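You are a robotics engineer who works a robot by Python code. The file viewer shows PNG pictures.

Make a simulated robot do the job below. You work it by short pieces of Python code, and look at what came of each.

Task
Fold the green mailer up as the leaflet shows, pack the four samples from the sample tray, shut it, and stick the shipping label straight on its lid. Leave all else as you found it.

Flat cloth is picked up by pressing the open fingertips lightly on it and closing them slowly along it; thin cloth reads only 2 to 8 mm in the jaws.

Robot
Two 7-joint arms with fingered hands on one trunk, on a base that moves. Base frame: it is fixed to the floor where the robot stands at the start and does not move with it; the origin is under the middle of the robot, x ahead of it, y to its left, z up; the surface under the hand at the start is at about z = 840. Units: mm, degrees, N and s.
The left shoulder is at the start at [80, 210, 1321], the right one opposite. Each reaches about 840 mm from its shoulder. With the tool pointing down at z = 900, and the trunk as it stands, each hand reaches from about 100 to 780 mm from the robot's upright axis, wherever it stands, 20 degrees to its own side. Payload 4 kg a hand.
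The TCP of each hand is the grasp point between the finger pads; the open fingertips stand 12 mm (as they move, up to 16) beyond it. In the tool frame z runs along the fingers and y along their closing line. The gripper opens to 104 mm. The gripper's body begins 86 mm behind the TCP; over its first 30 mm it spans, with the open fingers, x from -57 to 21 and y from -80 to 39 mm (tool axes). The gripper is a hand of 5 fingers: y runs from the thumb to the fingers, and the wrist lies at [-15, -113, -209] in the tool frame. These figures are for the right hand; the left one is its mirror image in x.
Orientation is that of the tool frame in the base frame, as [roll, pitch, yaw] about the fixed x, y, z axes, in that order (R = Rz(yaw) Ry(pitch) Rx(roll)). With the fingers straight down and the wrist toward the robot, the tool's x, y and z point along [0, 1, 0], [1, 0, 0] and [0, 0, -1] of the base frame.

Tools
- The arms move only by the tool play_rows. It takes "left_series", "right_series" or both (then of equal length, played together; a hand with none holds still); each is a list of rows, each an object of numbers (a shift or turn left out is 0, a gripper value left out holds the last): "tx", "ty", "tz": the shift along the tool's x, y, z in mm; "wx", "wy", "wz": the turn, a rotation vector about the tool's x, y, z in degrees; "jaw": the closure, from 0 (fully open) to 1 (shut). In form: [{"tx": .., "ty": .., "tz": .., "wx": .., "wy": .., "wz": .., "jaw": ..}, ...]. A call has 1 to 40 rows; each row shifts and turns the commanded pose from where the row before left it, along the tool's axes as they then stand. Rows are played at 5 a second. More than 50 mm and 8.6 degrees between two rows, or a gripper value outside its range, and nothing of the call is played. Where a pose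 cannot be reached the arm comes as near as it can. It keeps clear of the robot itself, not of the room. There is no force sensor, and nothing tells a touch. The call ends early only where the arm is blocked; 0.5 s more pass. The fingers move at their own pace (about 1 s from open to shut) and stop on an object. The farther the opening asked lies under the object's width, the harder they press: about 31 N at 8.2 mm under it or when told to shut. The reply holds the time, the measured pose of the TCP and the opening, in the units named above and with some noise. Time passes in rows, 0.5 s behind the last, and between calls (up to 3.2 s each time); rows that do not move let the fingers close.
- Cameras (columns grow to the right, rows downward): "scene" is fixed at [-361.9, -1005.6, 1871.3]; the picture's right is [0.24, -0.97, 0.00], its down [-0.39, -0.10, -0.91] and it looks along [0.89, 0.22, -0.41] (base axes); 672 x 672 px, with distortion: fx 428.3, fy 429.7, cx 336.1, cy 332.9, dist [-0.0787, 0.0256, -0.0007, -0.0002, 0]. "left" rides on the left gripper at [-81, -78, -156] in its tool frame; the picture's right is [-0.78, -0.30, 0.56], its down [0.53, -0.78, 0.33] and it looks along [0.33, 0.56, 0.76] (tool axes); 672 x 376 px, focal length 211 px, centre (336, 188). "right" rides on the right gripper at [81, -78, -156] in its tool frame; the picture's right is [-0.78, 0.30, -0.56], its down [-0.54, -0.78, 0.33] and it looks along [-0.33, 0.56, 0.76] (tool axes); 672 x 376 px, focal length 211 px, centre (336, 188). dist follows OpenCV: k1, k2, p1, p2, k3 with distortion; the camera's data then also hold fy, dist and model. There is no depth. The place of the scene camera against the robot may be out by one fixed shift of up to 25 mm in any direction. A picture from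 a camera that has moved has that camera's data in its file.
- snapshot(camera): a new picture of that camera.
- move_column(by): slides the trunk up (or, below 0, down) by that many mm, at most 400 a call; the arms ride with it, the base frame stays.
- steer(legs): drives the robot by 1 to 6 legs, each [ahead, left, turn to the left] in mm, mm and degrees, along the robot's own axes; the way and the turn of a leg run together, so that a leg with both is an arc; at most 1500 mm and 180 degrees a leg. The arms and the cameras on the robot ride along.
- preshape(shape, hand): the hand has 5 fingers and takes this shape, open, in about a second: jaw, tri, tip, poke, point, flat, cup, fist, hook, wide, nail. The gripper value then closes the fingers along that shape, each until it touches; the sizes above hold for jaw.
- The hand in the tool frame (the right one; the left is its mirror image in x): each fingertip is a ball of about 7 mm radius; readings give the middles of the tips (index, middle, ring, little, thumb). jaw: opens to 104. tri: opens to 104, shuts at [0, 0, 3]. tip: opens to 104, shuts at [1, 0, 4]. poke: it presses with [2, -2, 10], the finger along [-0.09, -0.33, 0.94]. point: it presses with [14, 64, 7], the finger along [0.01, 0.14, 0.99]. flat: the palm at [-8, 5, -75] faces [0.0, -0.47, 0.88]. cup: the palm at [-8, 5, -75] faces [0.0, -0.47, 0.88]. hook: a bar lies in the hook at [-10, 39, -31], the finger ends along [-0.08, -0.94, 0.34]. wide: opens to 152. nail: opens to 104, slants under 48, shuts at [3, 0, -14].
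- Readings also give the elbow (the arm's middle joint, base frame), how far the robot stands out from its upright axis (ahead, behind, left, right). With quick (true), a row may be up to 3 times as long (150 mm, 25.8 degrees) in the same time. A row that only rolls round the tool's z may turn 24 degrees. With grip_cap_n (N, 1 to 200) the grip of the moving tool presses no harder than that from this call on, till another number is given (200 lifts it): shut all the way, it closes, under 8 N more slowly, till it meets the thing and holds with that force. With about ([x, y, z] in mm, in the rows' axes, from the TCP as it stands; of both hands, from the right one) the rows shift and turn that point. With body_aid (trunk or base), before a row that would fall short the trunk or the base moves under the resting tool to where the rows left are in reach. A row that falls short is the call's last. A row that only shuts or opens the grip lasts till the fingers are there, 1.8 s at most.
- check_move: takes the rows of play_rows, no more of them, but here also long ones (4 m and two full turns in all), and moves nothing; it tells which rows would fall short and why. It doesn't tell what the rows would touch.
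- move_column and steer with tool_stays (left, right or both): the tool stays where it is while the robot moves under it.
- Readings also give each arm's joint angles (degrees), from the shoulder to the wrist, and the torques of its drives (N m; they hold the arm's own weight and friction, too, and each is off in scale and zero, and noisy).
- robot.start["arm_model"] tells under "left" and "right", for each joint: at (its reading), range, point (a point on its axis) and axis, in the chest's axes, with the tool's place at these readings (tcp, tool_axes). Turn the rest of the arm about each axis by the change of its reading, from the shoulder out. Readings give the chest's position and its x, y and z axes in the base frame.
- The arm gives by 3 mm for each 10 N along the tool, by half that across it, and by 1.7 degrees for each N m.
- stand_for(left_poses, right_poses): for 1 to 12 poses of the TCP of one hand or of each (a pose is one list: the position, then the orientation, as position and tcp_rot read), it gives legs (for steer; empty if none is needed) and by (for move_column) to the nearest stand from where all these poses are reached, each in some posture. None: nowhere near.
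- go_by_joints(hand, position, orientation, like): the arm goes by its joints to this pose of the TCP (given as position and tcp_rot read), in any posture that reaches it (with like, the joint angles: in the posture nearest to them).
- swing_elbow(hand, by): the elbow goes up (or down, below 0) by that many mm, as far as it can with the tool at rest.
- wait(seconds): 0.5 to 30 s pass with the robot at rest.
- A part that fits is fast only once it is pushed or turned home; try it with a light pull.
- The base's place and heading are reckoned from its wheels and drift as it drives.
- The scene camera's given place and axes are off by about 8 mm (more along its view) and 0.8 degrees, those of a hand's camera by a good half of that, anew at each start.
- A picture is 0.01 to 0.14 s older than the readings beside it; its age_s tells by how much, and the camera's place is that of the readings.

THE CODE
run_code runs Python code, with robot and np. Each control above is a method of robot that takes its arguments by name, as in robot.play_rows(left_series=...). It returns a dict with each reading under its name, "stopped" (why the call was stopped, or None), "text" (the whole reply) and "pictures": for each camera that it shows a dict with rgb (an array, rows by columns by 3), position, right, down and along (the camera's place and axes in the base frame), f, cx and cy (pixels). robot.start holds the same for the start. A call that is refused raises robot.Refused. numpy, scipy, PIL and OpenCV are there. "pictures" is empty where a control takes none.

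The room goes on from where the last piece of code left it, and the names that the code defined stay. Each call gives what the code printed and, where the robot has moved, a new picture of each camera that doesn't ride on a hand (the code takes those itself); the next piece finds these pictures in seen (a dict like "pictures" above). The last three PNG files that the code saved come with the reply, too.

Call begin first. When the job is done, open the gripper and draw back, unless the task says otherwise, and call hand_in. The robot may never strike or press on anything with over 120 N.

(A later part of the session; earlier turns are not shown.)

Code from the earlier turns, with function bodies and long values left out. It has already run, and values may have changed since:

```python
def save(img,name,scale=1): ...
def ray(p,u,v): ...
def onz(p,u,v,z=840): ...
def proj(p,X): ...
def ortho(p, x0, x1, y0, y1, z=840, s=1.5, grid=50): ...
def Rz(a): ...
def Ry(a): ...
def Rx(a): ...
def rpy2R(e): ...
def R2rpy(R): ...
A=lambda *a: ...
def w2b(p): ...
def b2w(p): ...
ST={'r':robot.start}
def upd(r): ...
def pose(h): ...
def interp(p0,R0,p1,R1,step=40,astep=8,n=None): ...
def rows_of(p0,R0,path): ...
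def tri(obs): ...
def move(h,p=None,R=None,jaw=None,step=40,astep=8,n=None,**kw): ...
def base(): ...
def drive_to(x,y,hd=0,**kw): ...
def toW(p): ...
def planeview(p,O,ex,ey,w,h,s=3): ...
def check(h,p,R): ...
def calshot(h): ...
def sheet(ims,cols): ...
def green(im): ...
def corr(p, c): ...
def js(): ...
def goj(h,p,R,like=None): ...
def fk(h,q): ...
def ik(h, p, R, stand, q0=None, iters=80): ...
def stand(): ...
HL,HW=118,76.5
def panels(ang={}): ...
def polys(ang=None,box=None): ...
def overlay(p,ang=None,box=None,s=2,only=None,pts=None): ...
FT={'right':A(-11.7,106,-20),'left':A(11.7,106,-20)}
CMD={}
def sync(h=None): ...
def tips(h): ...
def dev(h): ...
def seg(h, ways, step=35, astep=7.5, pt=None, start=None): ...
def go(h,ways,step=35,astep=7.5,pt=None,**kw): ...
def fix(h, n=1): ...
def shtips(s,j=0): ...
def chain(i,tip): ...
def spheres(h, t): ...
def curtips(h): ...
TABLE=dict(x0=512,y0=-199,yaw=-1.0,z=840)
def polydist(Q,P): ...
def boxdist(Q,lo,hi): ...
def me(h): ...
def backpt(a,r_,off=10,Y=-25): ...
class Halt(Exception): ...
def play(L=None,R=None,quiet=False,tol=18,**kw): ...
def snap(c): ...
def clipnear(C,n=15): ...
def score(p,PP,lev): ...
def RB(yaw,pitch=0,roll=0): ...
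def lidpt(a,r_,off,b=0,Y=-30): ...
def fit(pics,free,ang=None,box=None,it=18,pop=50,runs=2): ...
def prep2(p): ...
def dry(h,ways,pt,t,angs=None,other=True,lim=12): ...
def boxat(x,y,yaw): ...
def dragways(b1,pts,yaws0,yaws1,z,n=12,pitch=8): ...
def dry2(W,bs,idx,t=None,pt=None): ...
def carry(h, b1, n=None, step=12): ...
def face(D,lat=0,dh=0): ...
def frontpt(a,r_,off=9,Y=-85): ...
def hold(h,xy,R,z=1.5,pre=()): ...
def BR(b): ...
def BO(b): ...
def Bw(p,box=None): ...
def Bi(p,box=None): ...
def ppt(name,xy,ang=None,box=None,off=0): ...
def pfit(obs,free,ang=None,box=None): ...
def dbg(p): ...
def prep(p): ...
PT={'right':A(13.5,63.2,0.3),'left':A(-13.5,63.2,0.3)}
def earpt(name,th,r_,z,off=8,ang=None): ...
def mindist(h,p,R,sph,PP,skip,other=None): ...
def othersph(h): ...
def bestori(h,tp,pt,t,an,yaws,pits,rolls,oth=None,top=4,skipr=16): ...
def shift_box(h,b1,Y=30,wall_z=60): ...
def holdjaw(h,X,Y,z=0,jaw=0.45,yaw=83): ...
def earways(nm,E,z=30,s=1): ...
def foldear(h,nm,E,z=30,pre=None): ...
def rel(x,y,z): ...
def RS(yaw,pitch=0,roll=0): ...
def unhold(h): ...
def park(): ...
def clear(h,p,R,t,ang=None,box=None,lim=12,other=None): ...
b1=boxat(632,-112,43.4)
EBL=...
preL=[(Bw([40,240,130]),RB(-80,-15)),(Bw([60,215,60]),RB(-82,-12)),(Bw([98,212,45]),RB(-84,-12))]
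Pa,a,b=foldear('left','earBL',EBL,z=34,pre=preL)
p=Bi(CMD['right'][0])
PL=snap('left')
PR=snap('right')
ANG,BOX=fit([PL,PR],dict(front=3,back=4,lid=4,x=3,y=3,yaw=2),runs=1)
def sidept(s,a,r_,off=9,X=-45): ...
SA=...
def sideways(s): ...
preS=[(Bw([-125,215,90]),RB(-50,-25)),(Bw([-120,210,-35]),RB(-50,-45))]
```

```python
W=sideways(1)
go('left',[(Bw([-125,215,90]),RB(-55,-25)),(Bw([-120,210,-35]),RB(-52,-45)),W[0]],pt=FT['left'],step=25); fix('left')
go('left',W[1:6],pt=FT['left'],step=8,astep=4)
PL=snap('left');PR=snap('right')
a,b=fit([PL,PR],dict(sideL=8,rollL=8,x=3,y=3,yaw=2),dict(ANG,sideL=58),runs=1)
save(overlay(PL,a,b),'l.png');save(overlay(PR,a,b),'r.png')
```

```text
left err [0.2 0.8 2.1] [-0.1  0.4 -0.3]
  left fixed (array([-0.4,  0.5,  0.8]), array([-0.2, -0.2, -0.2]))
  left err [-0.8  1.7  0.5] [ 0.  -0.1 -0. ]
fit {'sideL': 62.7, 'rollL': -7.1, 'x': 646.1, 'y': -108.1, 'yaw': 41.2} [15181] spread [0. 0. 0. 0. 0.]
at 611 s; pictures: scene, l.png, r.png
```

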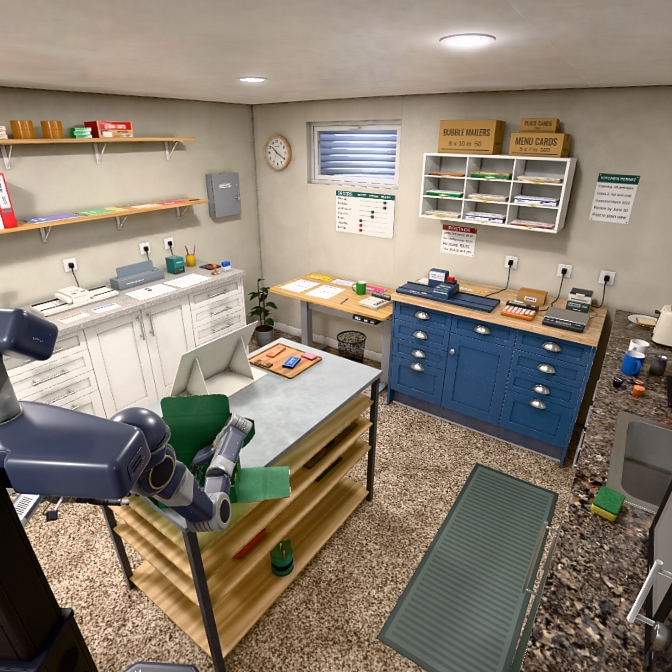

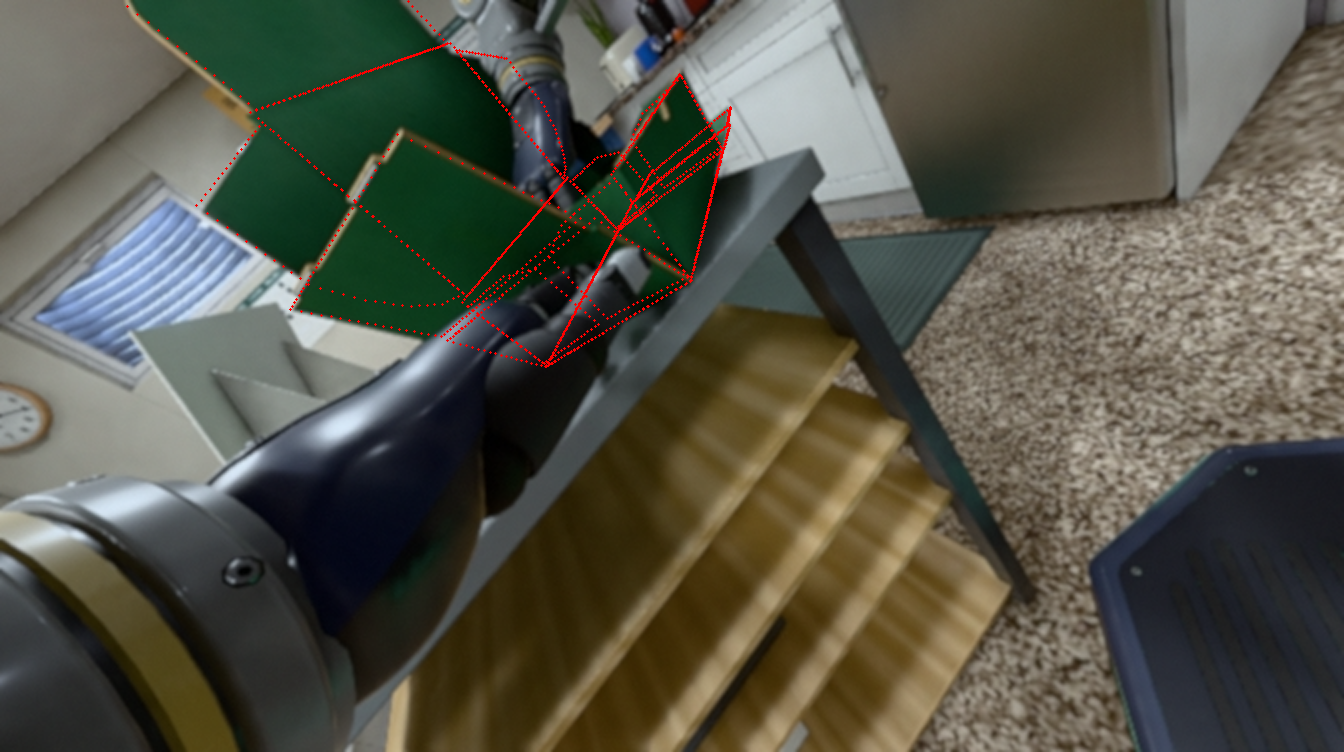

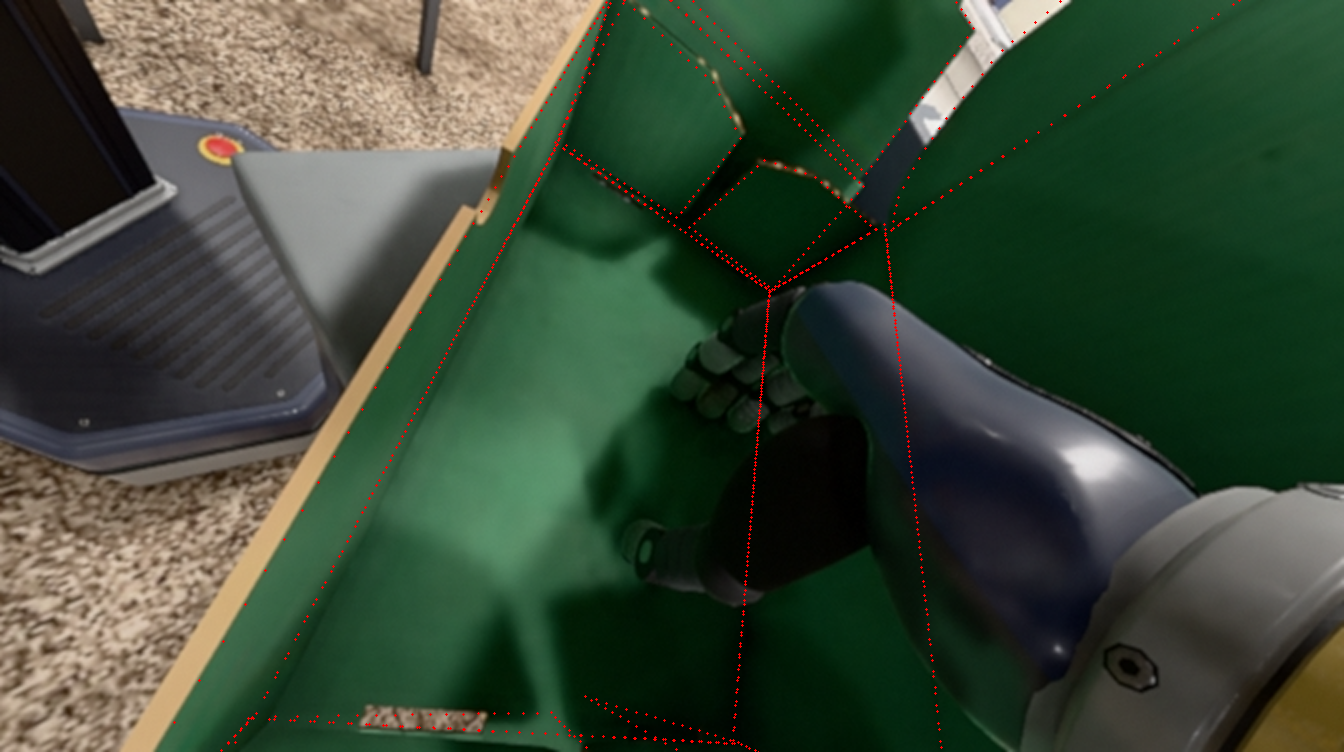

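```python
ANG,BOX=a,b; ANG['rollL']=0
W=sideways(1)
go('left',W[6:],pt=FT['left'],step=8,astep=4)
PLa=snap('left');PRa=snap('right'); print(Bi(tips('left'))[:3])
a,b=fit([PLa,PRa],dict(sideL=5,rollL=6,x=3,y=3,yaw=2),dict(ANG,sideL=89),runs=1)
go('left',[W[6],W[5],(sidept(1,40,62,12,-30),W[5][1]),(Bw([-30,240,50]),W[5][1]),(Bw([-40,260,190]),RB(-70,0))],pt=FT['left'],step=12)
PL=snap('left');PR=snap('right')
ANG,BOX=fit([PL,PR],dict(sideL=8,rollL=6,front=3,back=3,lid=3,x=3,y=3,yaw=2),dict(a,sideL=55),b)
save(overlay(PRa,a,b),'ra.png');save(overlay(PL),'l.png')
```

```text
left err [-2.7  0.3 -0.6] [-0.5 -0.8  0.1]
[[-52.6 135.5  61. ]
 [-29.  129.6  59.2]
 [ -8.  141.9  61. ]]
fit {'sideL': 92.4, 'rollL': 3.5, 'x': 647.8, 'y': -109.1, 'yaw': 41.3} [16191] spread [0. 0. 0. 0. 0.]
  left err [-2.1  1.7 -1. ] [-0.3 -0.2 -0. ]
fit {'sideL': 48.6, 'rollL': 8.8, 'front': 86.6, 'back': 87.0, 'lid': 4.3, 'x': 645.9, 'y': -106.5, 'yaw': 41.1} [14586, 14559] spread [3.9 4.3 0.2 0.5 0.5 0.3 0.4 0.2]
at 618 s; pictures: scene, ra.png, l.png
```

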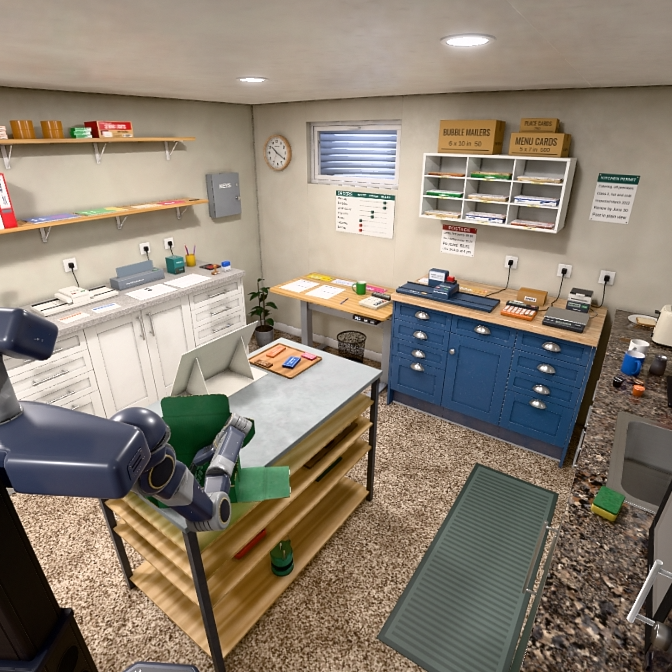

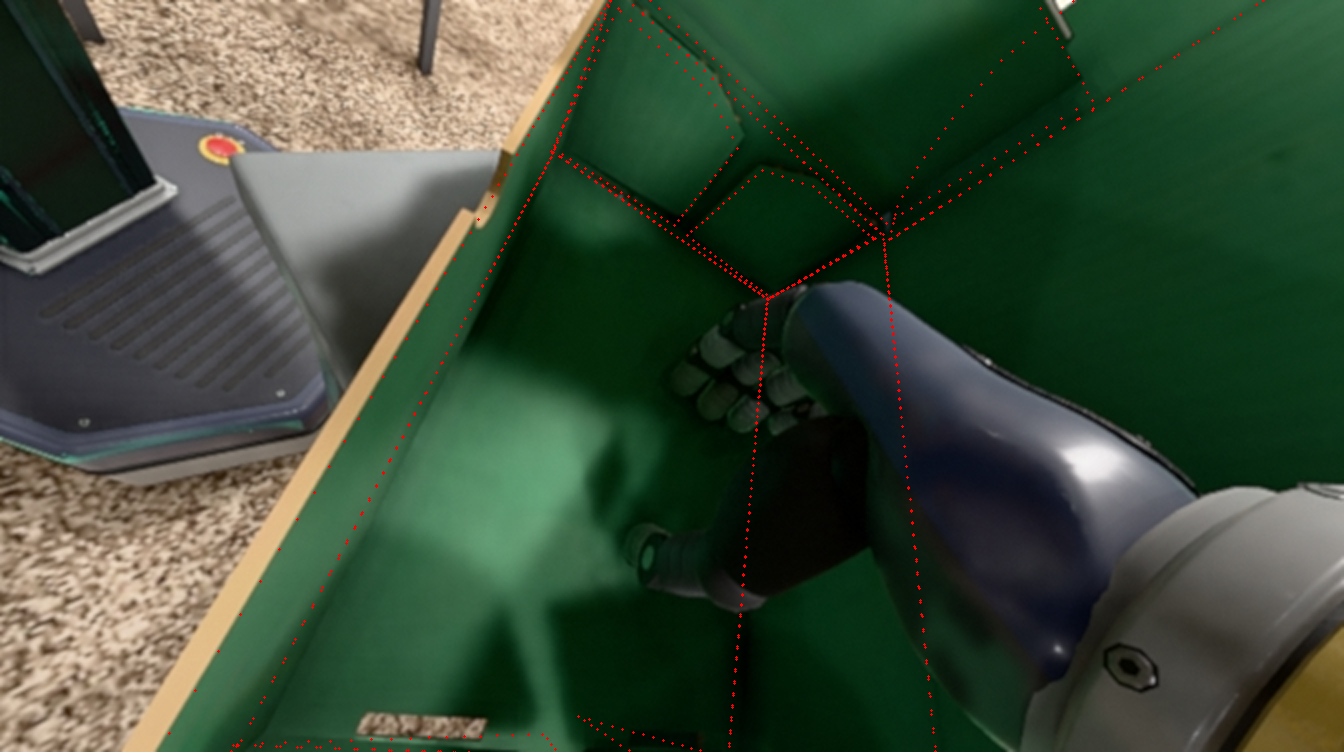

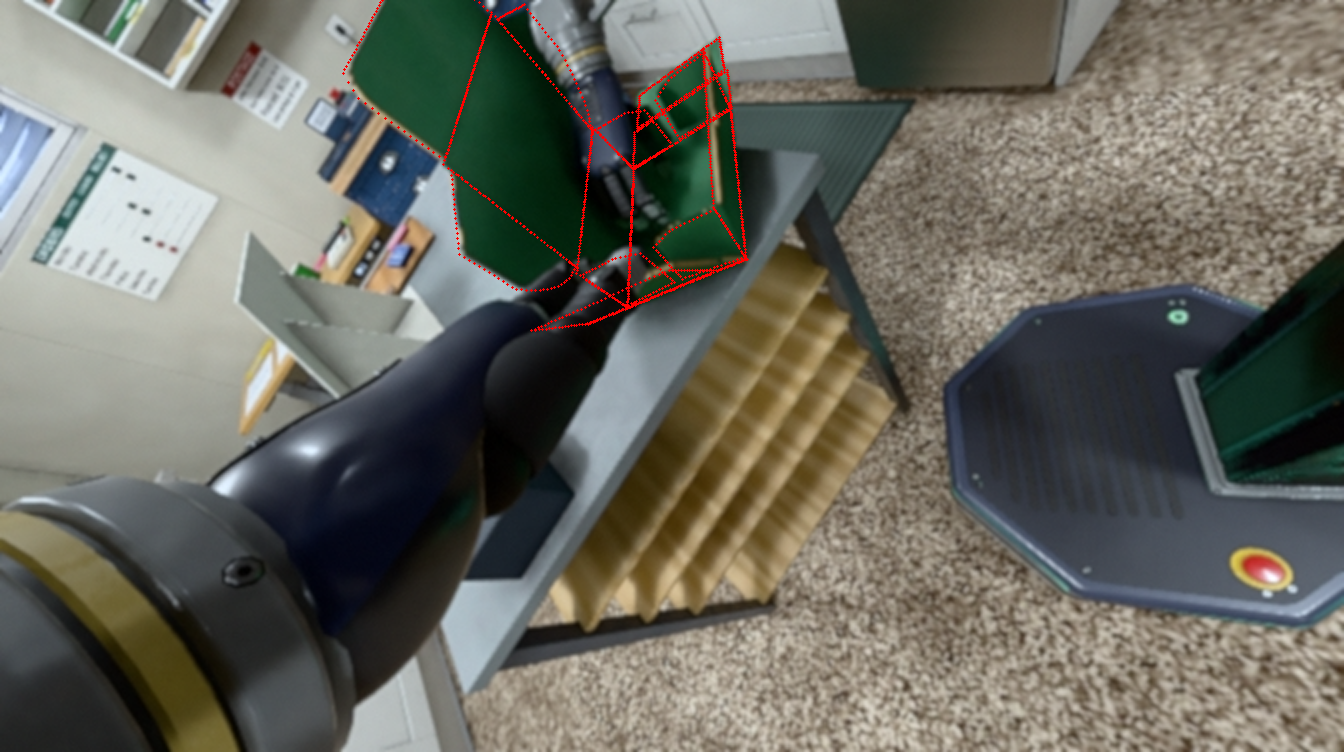

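```python
ANG.update(sideL=52,rollL=3)
p=Bi(CMD['right'][0]); print(p)
go('right',[(Bw([p[0],p[1],25]),None,0.55),(Bw([16,-36,25]),None,0.55),(Bw([16,-36,0]),None)],step=8)
print(Bi(tips('right')),[ (r_,clear('right',*me('right'),dict(ANG,sideL=90,rollL=r_),lim=25)) for r_ in(90,)])
def rollpt(s,side,roll,r_,off=8,X=0):
    n='L' if s>0 else 'R'
    return ppt('roll'+n,(r_,-s*X),dict(ANG,**{'side'+n:side,'roll'+n:roll}),off=-off)
RA=[(45,0,55,14,-25),(55,0,55,9,-25),(72,2,55,9,-20),(90,8,55,8,-15),(91,30,55,8,-5),(91,60,55,8,8),(91,90,55,8,20),(91,115,55,8,30),(91,135,55,8,40)]
def rollways(s,X=0): return [(rollpt(s,a_,ro,r_,o,X),RB(-s*86,p_)) for a_,ro,r_,o,p_ in RA]
print([Bi(w[0]).round() for w in rollways(1)])
dry('left',rollways(1),FT['left'],shtips('flat'),[dict(sideL=max(52,e[0]),rollL=e[1]) for e in RA],lim=15)
```

```text
[ 14.6 -21.7   2. ]
  right err [-0.2  1.6 12.5] [0.3 0.2 0.1]
[[ 15.5  -4.    8.5]
 [ 32.8  -6.7   8.9]
 [ 49.2  -7.8  12.4]
 [ 64.1  -8.8  24.8]
 [ 12.2 -66.2   9.4]] [(90, {'base': ('index2', 1), 'back': ('little0', 4), 'lid': ('palm', 4), 'rollL': ('middle0', 23), 'earBR': ('thumb0', 17), 'dustR': ('wrist', 21), 'TABLE': ('index2', 3)})]
[array([ -0., 227.,  89.]), array([  0., 206., 110.]), array([ -0., 168., 131.]), array([ -0., 118., 141.]), array([ -0.,  94., 136.]), array([  0.,  70., 118.]), array([ 0., 58., 90.]), array([-0., 59., 65.]), array([-0., 68., 47.])]
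0 {'sideL': 52, 'rollL': 0} {} ik 0 18 elb [119.  25. 992.]
1 {'sideL': 55, 'rollL': 0} {'rollL': ('middle2', 1)} ik 0 19 elb [120.  22. 992.]
2 {'sideL': 72, 'rollL': 2} {'rollL': ('middle2', 1)} ik 0 23 elb [120.  33. 994.]
3 {'sideL': 90, 'rollL': 8} {'rollL': ('middle2', 0)} ik 0 32 elb [ 122.   69. 1003.]
4 {'sideL': 91, 'rollL': 30} {'rollL': ('middle2', 0)} ik 0 41 elb [ 137.  157. 1048.]
5 {'sideL': 91, 'rollL': 60} {'rollL': ('middle2', 0)} ik 0 41 elb [ 202.  206. 1109.]
6 {'sideL': 91, 'rollL': 90} {'rollL': ('middle2', 0)} ik 0 36 elb [ 262.  204. 1145.]
7 {'sideL': 91, 'rollL': 115} {'rollL': ('middle2', 0)} ik 0 30 elb [ 301.  188. 1165.]
8 {'sideL': 91, 'rollL': 135} {'rollL': ('middle2', 0)} ik 0 25 elb [ 334.  165. 1181.]
at 620 s; pictures: scene
```

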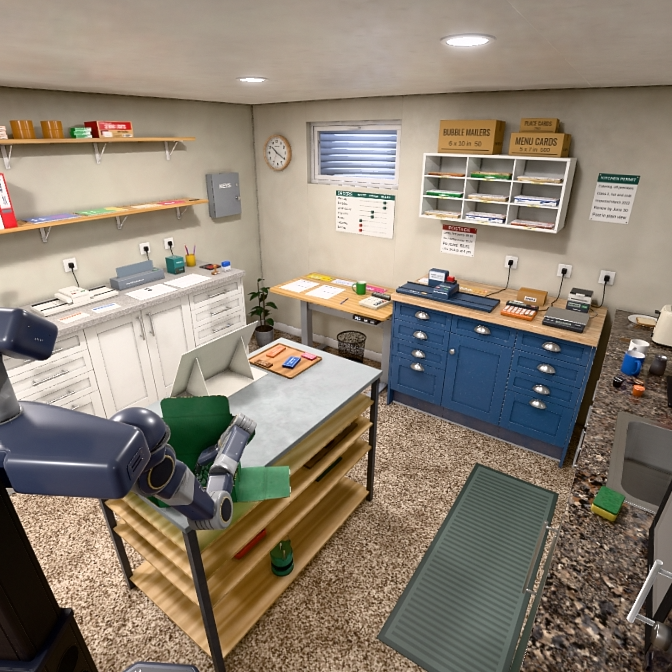

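```python
go('right',[(Bw([16,-36,0]),RB(83,0,6))],astep=2)
PL=snap('left');PR=snap('right')
ANG,BOX=fit([PL,PR],dict(sideL=4,front=3,back=3,lid=4,x=3,y=3,yaw=2))
print(Bi(polys()['dustL']),Bi(tips('right')))
save(overlay(PL),'l.png')
```

```text
right err [ 1.6  2.8 13.5] [ 0.3 -0.9  0.1]
fit {'sideL': 52.3, 'front': 83.7, 'back': 83.8, 'lid': 4.9, 'x': 650.3, 'y': -106.7, 'yaw': 41.4} [15074, 15059] spread [1.3 0.1 0.5 0.8 0.1 0.1 0. ]
[[ 85.1 110.   81.5]
 [ 85.2 130.   87.5]
 [ 85.5 148.  100.5]
 [ 86.  165.  120.5]
 [ 86.5 179.  144.5]
 [ 87.7 179.  198.5]
 [ 88.2 110.  220.5]] [[ 12.5  -0.4  10.8]
 [ 29.3  -4.4   9.4]
 [ 47.   -4.1  10.6]
 [ 63.2  -5.   21.5]
 [  9.6 -62.6  10.6]]
at 622 s; pictures: scene, l.png
```

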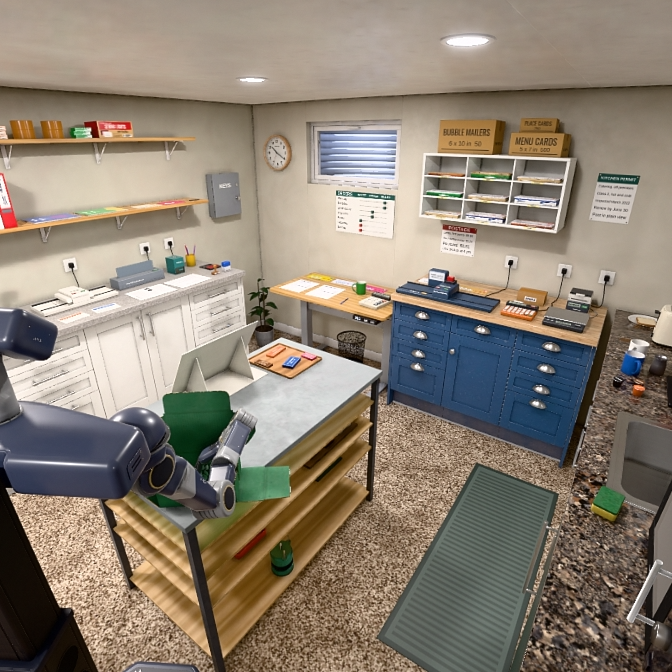

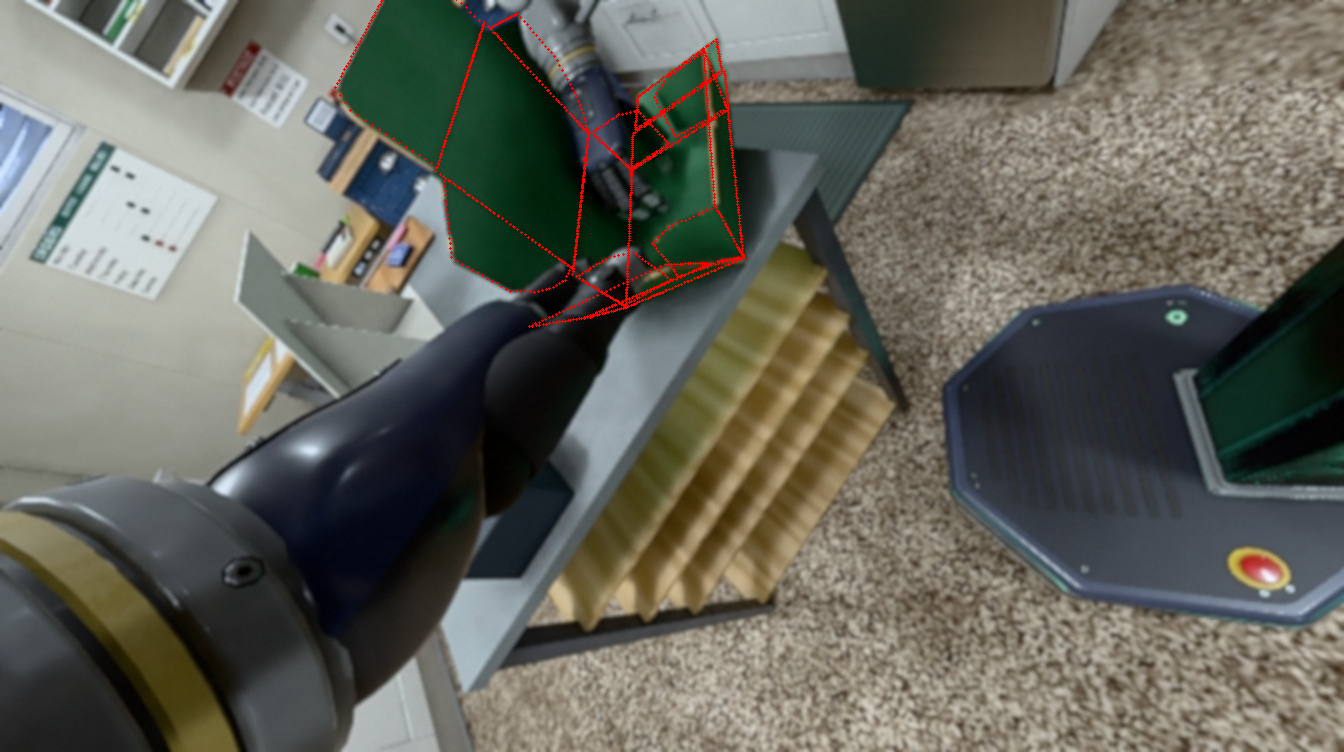

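```python
W=rollways(1)
go('left',[(Bw([-20,275,120]),RB(-80,-18)),(Bw([0,245,85]),W[0][1]),W[0]],pt=FT['left'],step=20); fix('left')
go('left',W[1:7],pt=FT['left'],step=9,astep=4)
PLa=snap('left');PRa=snap('right'); print(Bi(tips('left'))[:3],dev('right'))
a,b=fit([PLa,PRa],dict(sideL=6,rollL=12,x=3,y=3,yaw=2),dict(ANG,sideL=92,rollL=85))
save(overlay(PLa,a,b),'la.png');save(overlay(PRa,a,b),'ra.png')
```

```text
left err [-0.8 -0.1 -1.5] [-0.3 -0.   0. ]
  left fixed (array([0.1, 0.2, 0.1]), array([-0.2, -0.1,  0.1]))
  left err [ 0.9 -0.2  1.3] [ 0.1 -0.3 -0.2]
[[-24.3  62.8 100. ]
 [ -1.4  58.   89.2]
 [ 20.7  64.7  99.3]] (array([ 2.9,  2.1, 15.2]), array([ 1.7, -0.2,  0.2]))
fit {'sideL': 91.5, 'rollL': 88.2, 'x': 650.4, 'y': -106.5, 'yaw': 41.8} [17245, 17236] spread [0.1 0.4 0.  0.2 0.1]
at 631 s; pictures: scene, la.png, ra.png
```

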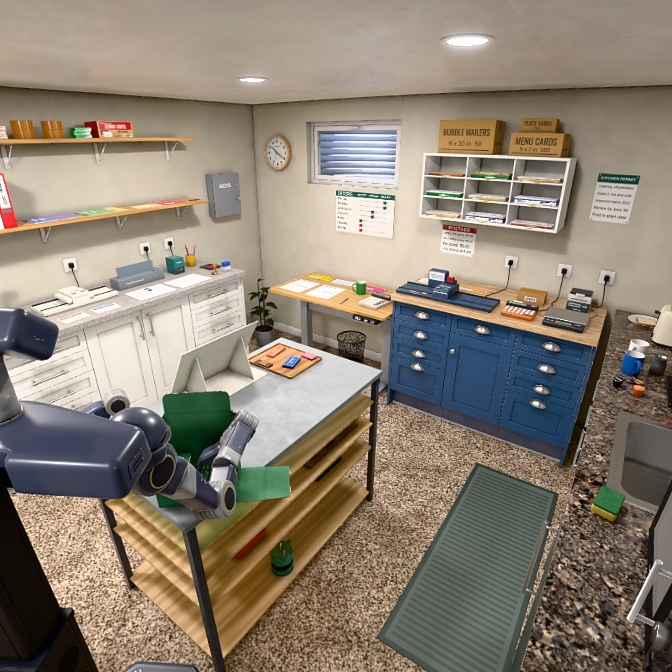

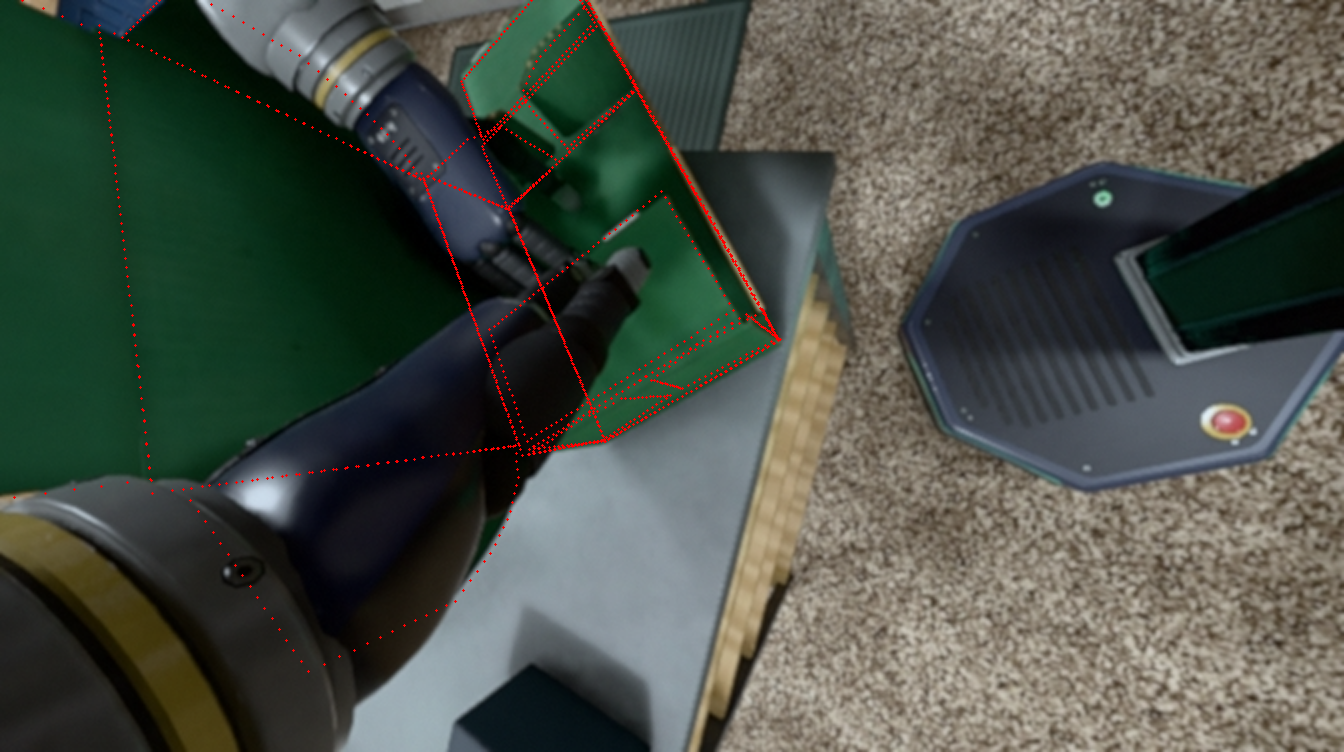

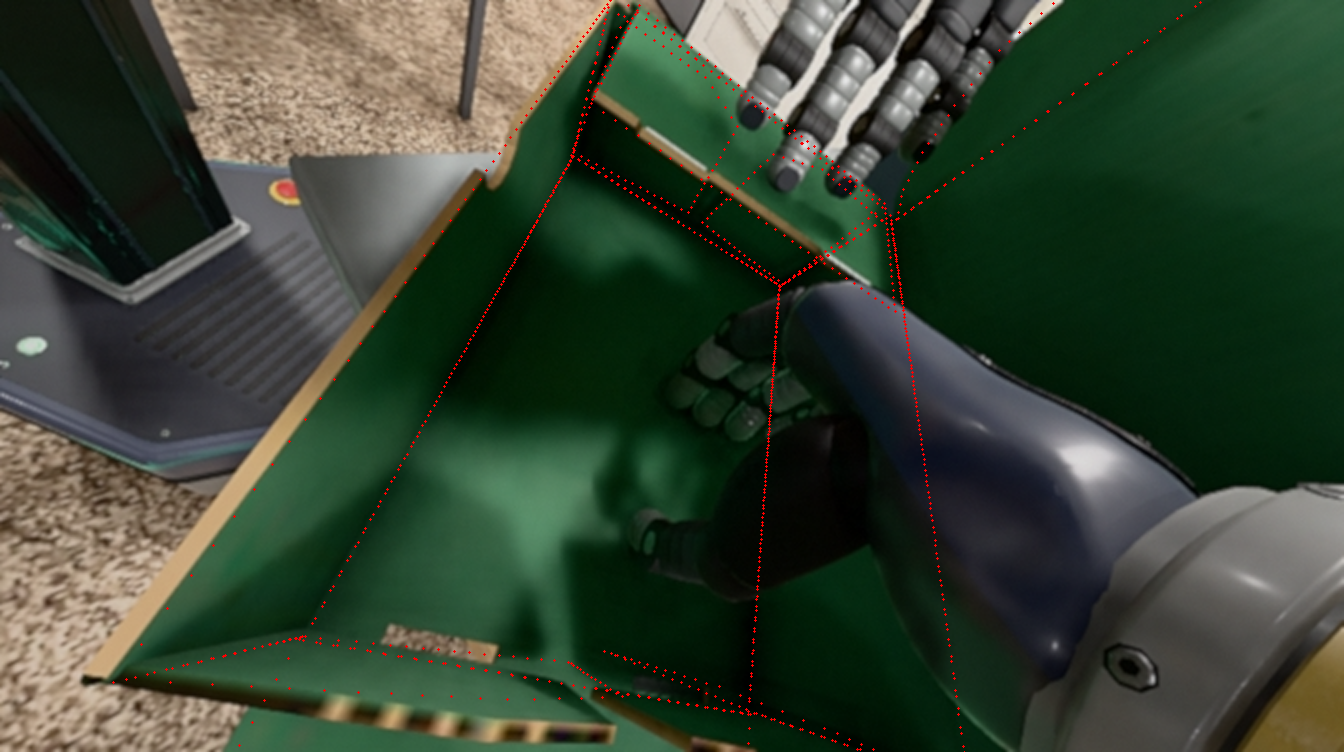

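```python
ANG,BOX=a,b
go('left',[(rollpt(1,91.5,ro,55,8),RB(-86,p_)) for ro,p_ in[(105,26),(120,33),(132,39),(142,44)]],pt=FT['left'],step=7,astep=4)
PLa=snap('left');PRa=snap('right'); print(Bi(tips('left'))[:3],dev('right'))
a,b=fit([PLa,PRa],dict(sideL=6,rollL=12,x=3,y=3,yaw=2),dict(ANG,sideL=88,rollL=140))
save(overlay(PLa,a,b),'la.png');save(overlay(PRa,a,b,only=['sideL','rollL']),'ra.png')
```

```text
left err [ 2.1  0.  -0. ] [-0.2 -0.6 -0.2]
[[-22.8  71.7  53.2]
 [  1.6  70.2  41.9]
 [ 22.2  74.   52.1]] (array([ 3.4,  0.1, 13.6]), array([ 1.4, -0.3,  0.5]))
fit {'sideL': 87.9, 'rollL': 153.0, 'x': 651.1, 'y': -104.3, 'yaw': 41.6} [15724, 15715] spread [0.3 0.9 0.1 0.  0. ]
at 633 s; pictures: scene, la.png, ra.png
```

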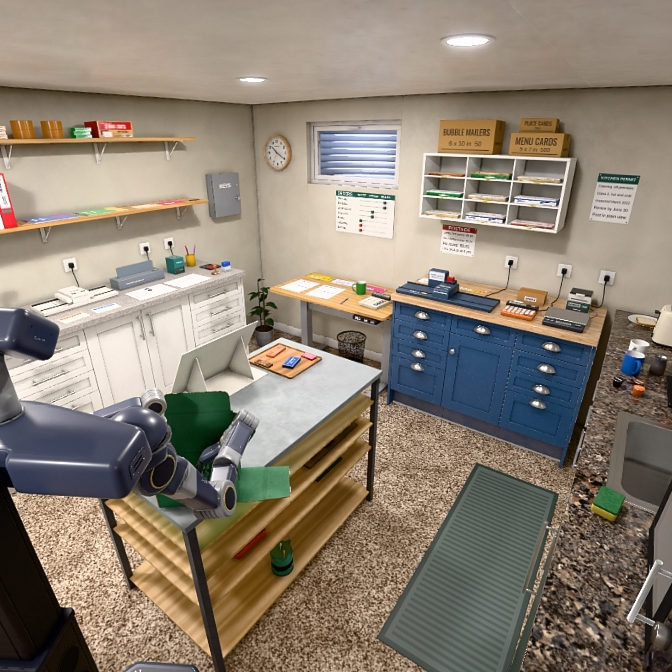

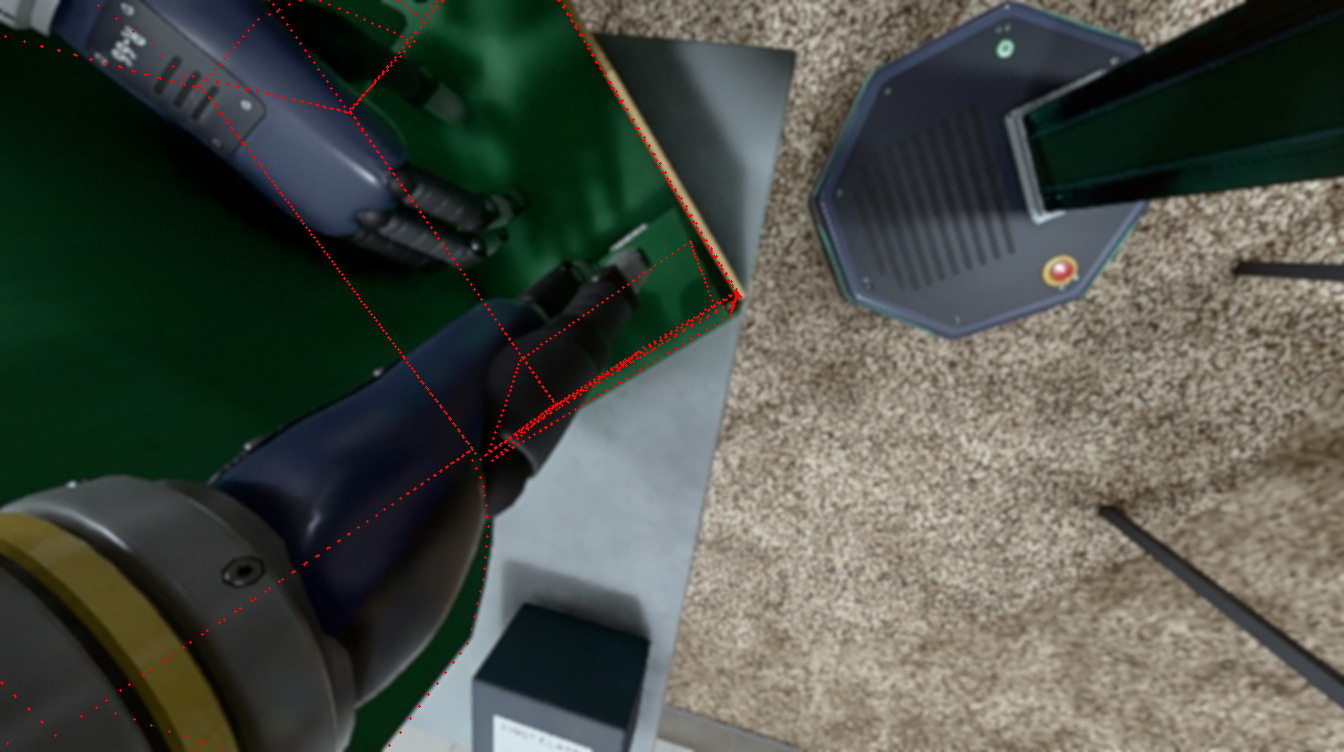

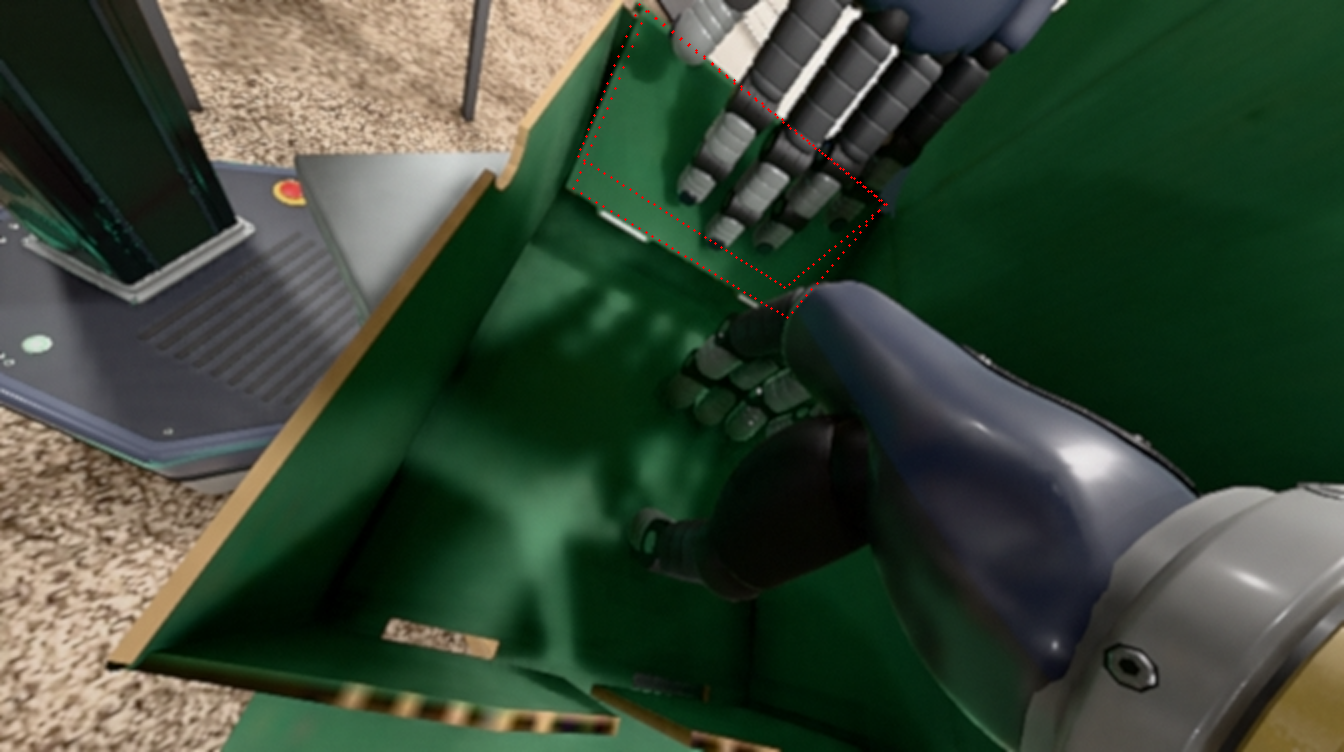

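```python
go('left',[(rollpt(1,91.5,ro,55,8),RB(-86,p_)) for ro,p_ in[(125,36),(105,28),(88,20)]]+[(Bw([0,85,130]),RB(-86,12)),(Bw([-20,130,200]),RB(-80,0)),(Bw([-40,200,220]),RB(-70,0))],pt=FT['left'],step=12)
upd(robot.preshape(shape='jaw',hand='left'))
JTAB=[]
for j in np.arange(0,1.01,0.125):
    play(L=[(*CMD['left'],float(j))]*2,quiet=True,grip_cap_n=200); JTAB.append(curtips('left')); print(j,ST['r']['left_grip_width'],JTAB[-1][[0,1,2,4],1:].ravel())
JTAB=np.array(JTAB)
play(L=[(*CMD['left'],0.0)],quiet=True)
PL=snap('left');PR=snap('right')
ANG,BOX=fit([PL,PR],dict(sideL=10,rollL=15,front=3,back=3,x=3,y=3,yaw=2),dict(a,sideL=60,rollL=95),b)
save(overlay(PL),'l.png');save(overlay(PR,only=['sideL','rollL']),'r.png')
```

```text
left err [1.9 2.1 0.9] [ 0.2 -0.2 -0.2]
0.0 101.8 [ 59.4   2.7  59.2   4.2  59.7   1.  -59.5   2.3]
0.125 89.3 [ 51.9   3.6  53.2   3.6  53.7   1.2 -53.7   2.3]
0.25 77.3 [ 46.2   3.6  45.6   3.9  46.9  -0.2 -46.6   2.8]
0.375 64.3 [ 40.2   3.8  39.9   4.4  40.3  -0.4 -39.7   3.3]
0.5 51.3 [ 33.    4.2  32.9   4.7  34.1  -0.7 -33.2   3. ]
0.625 38.8 [ 26.9   4.3  26.1   3.6  27.7   1.  -27.2   3.6]
0.75 24.1 [ 19.9   3.9  18.9   4.3  21.4   0.4 -19.9   2.6]
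0.875 12.1 [ 13.    4.6  13.7   3.8  14.9   0.8 -13.9   3.6]
1.0 0.0 [ 3.7  4.4  2.   2.8  4.   0.4 -1.5  1.5]
fit {'sideL': 64.4, 'rollL': 87.0, 'front': 85.5, 'back': 84.1, 'x': 649.9, 'y': -106.0, 'yaw': 41.4} [14763, 14753] spread [0.1 0.2 0.1 0.4 0.5 0.2 0. ]
at 652 s; pictures: scene, l.png, r.png
```

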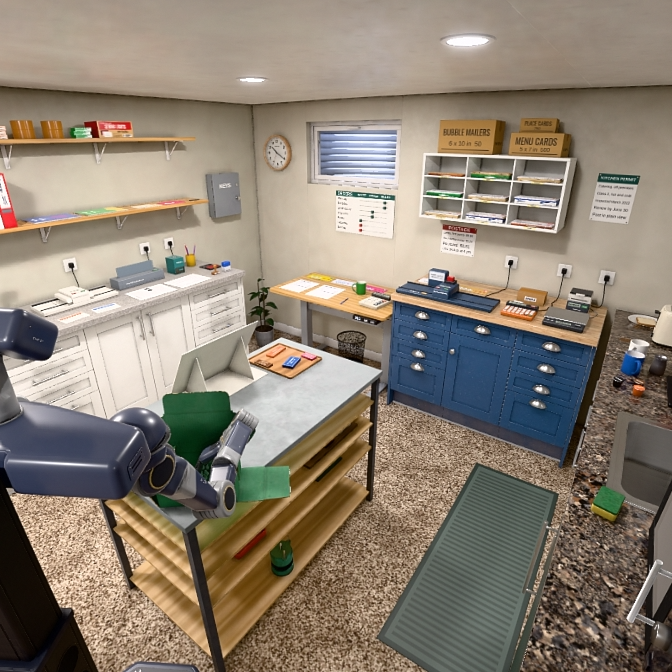

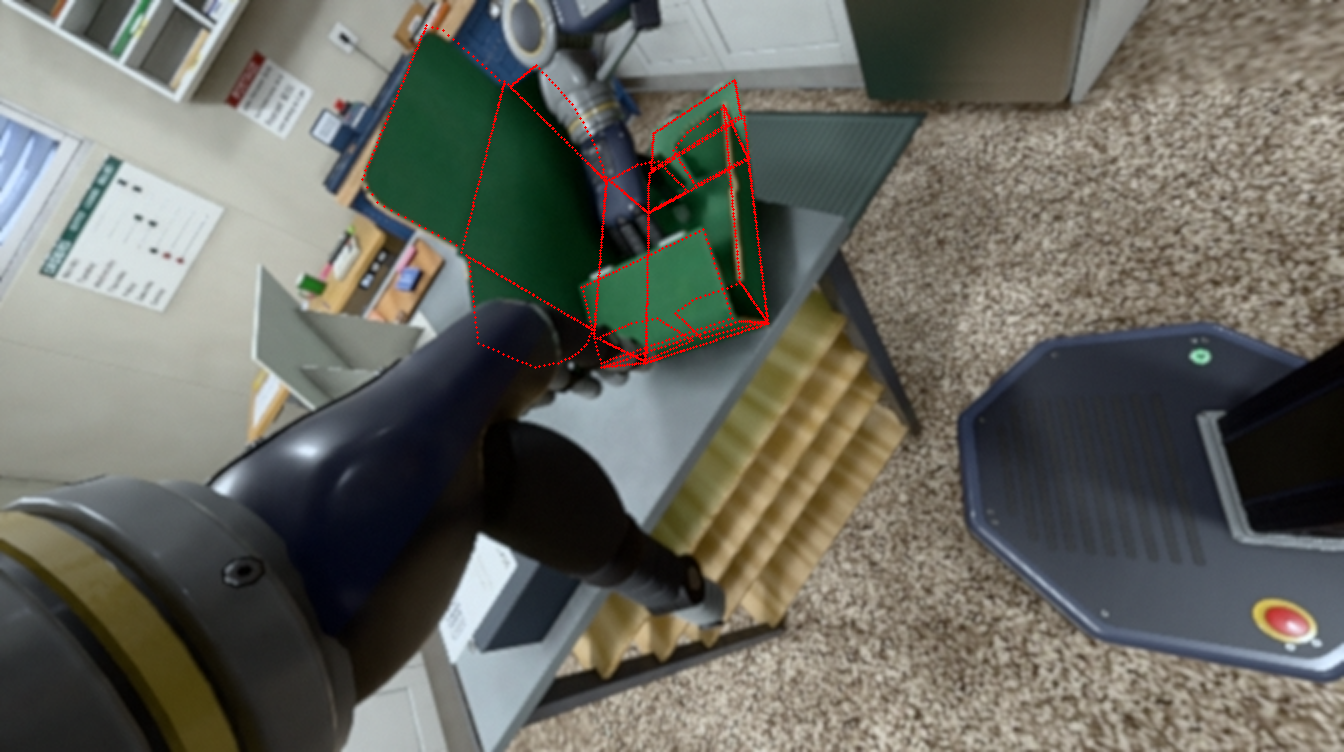

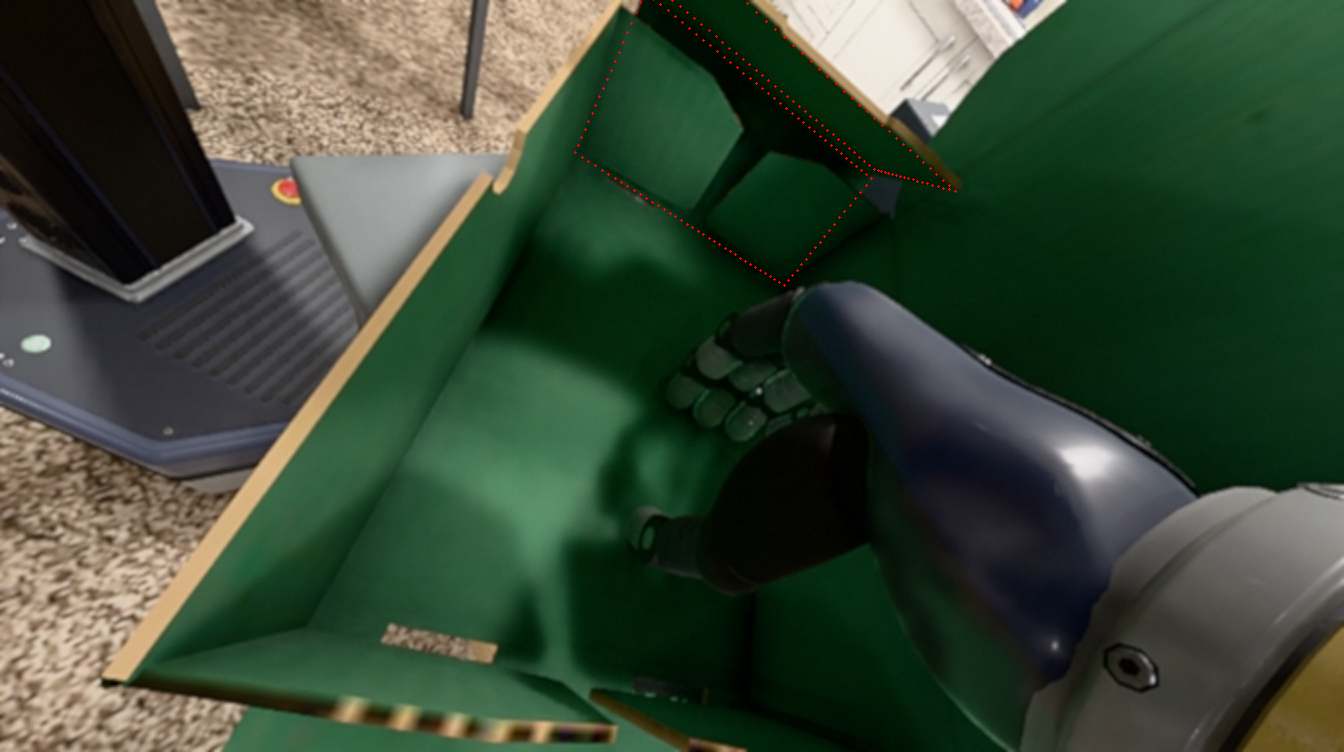

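```python
def jtips(j): 
    t=shtips('jaw',j); return t
def TF(s,T,F,X=-8):
    T=np.array(T,float);F=np.array(F,float); d=F-T; L=np.linalg.norm(d); j=float(np.clip((119.1-L)/106,0,1))
    pit=-np.degrees(np.arctan2(d[1],-d[0])); R=RB(-s*90,pit); c=(T+F)/2
    return (Bw([X,s*c[0],c[1]])-R@A(0,0,3.5),R,j)
SEQ=[((190,52),(108,125),64,87),((152,50),(72,124),64,87),((139,54),(60,122),77,87),((127,56),(52,112),90,87),((126.5,56),(58,92),90,88),((126.5,54),(58,72),90,108),((126.5,48),(63,55),90,126),((126.5,41),(73,41),90,143),((126.5,33),(87,31),90,160),((126.5,28),(100,27),90,174)]
def drypinch(h,s,SEQ):
    n='L' if s>0 else 'R'; q=ST['r'][h+'_joint angles']; oh='left' if h=='right' else 'right'
    for T,F,sd,ro in SEQ:
        p,R,j=TF(s,T,F); q,e,m,el=ik(h,p,R,stand(),q)
        print(T,F,round(j,2),clear(h,p,R,jtips(j),dict(ANG,**{'side'+n:sd,'roll'+n:ro}),other=me(oh),lim=10),round(e),round(m))
drypinch('left',1,SEQ)
```

```text
(190, 52) (108, 125) 0.09 {} 0 38
(152, 50) (72, 124) 0.1 {'sideL': ('thumb2', 1), 'stripL': ('thumb2', 6), 'rollL': ('index2', 6)} 0 43
(139, 54) (60, 122) 0.14 {'sideL': ('thumb2', 1), 'rollL': ('middle2', 10)} 0 45
(127, 56) (52, 112) 0.24 {'sideL': ('thumb2', 2), 'earFL': ('thumb2', 4)} 0 48
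(126.5, 56) (58, 92) 0.39 {'sideL': ('thumb2', 1), 'rollL': ('middle2', -2), 'earFL': ('thumb2', 3)} 0 49
(126.5, 54) (58, 72) 0.46 {'sideL': ('thumb2', 1), 'rollL': ('middle2', -1), 'earFL': ('thumb2', 3)} 0 50
(126.5, 48) (63, 55) 0.52 {'sideL': ('thumb2', 1), 'rollL': ('middle2', -1), 'earFL': ('thumb2', 3)} 0 49
(126.5, 41) (73, 41) 0.62 {'sideL': ('thumb2', 1), 'stripL': ('thumb1', 10), 'rollL': ('middle2', -1), 'earFL': ('thumb2', 3)} 0 47
(126.5, 33) (87, 31) 0.75 {'sideL': ('thumb2', 1), 'rollL': ('middle2', -1), 'earFL': ('thumb2', 3)} 0 46
(126.5, 28) (100, 27) 0.87 {'sideL': ('thumb2', 1), 'rollL': ('middle2', -1), 'earBL': ('middle2', 8), 'earFL': ('thumb2', 4)} 0 46
at 652 s; pictures: none, as the robot has not moved
```

```python
def pinchrows(s,SEQ,X=-8):
    out=[]
    for (T0,F0,_,_),(T1,F1,_,_) in zip(SEQ[:-1],SEQ[1:]):
        j0=TF(s,T0,F0)[2];j1=TF(s,T1,F1)[2]
        n=max(1,int(abs(j1-j0)/0.035)) if abs(j1-j0)>0.035 else 4
        for k in range(1,n+1):
            u=k/n; p,R,j=TF(s,np.array(T0)*(1-u)+np.array(T1)*u,np.array(F0)*(1-u)+np.array(F1)*u,X)
            out+=[(p,R,j if abs(j1-j0)>0.035 else None)]*2
    return out
def subdiv(h,P):
    return seg(h,P,step=40,astep=8)
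p,R,j=TF(1,*SEQ[0][:2])
go('left',[(p+A(0,0,60),R,j),(p,R,j)],step=25); fix('left')
play(L=subdiv('left',pinchrows(1,SEQ[:8])),grip_cap_n=200)
PLa=snap('left');PRa=snap('right'); print(Bi(tips('left')),dev('right'))
save(PLa['rgb'],'la.png',2);save(overlay(PRa,dict(ANG,sideL=90,rollL=143),only=['sideL','rollL']),'ra.png')
```

```text
left err [ 0.   0.2 -1. ] [-0.  -0.2 -0.2]
  left fixed (array([0.8, 1.5, 2.5]), array([ 0. , -0.1, -0.2]))
  left err [0.8 0.9 0.3] [-0.4 -0.3  0.1]
[[-11.8  57.6  41.6]
 [  4.   59.9  40.8]
 [ 20.6  62.1  45.3]
 [ 36.4  59.2  56.9]
 [ -6.8 133.1  41.8]] (array([ 2.4,  2.2, 13.4]), array([ 1.4, -0.3,  0.3]))
at 663 s; pictures: scene, la.png, ra.png
```

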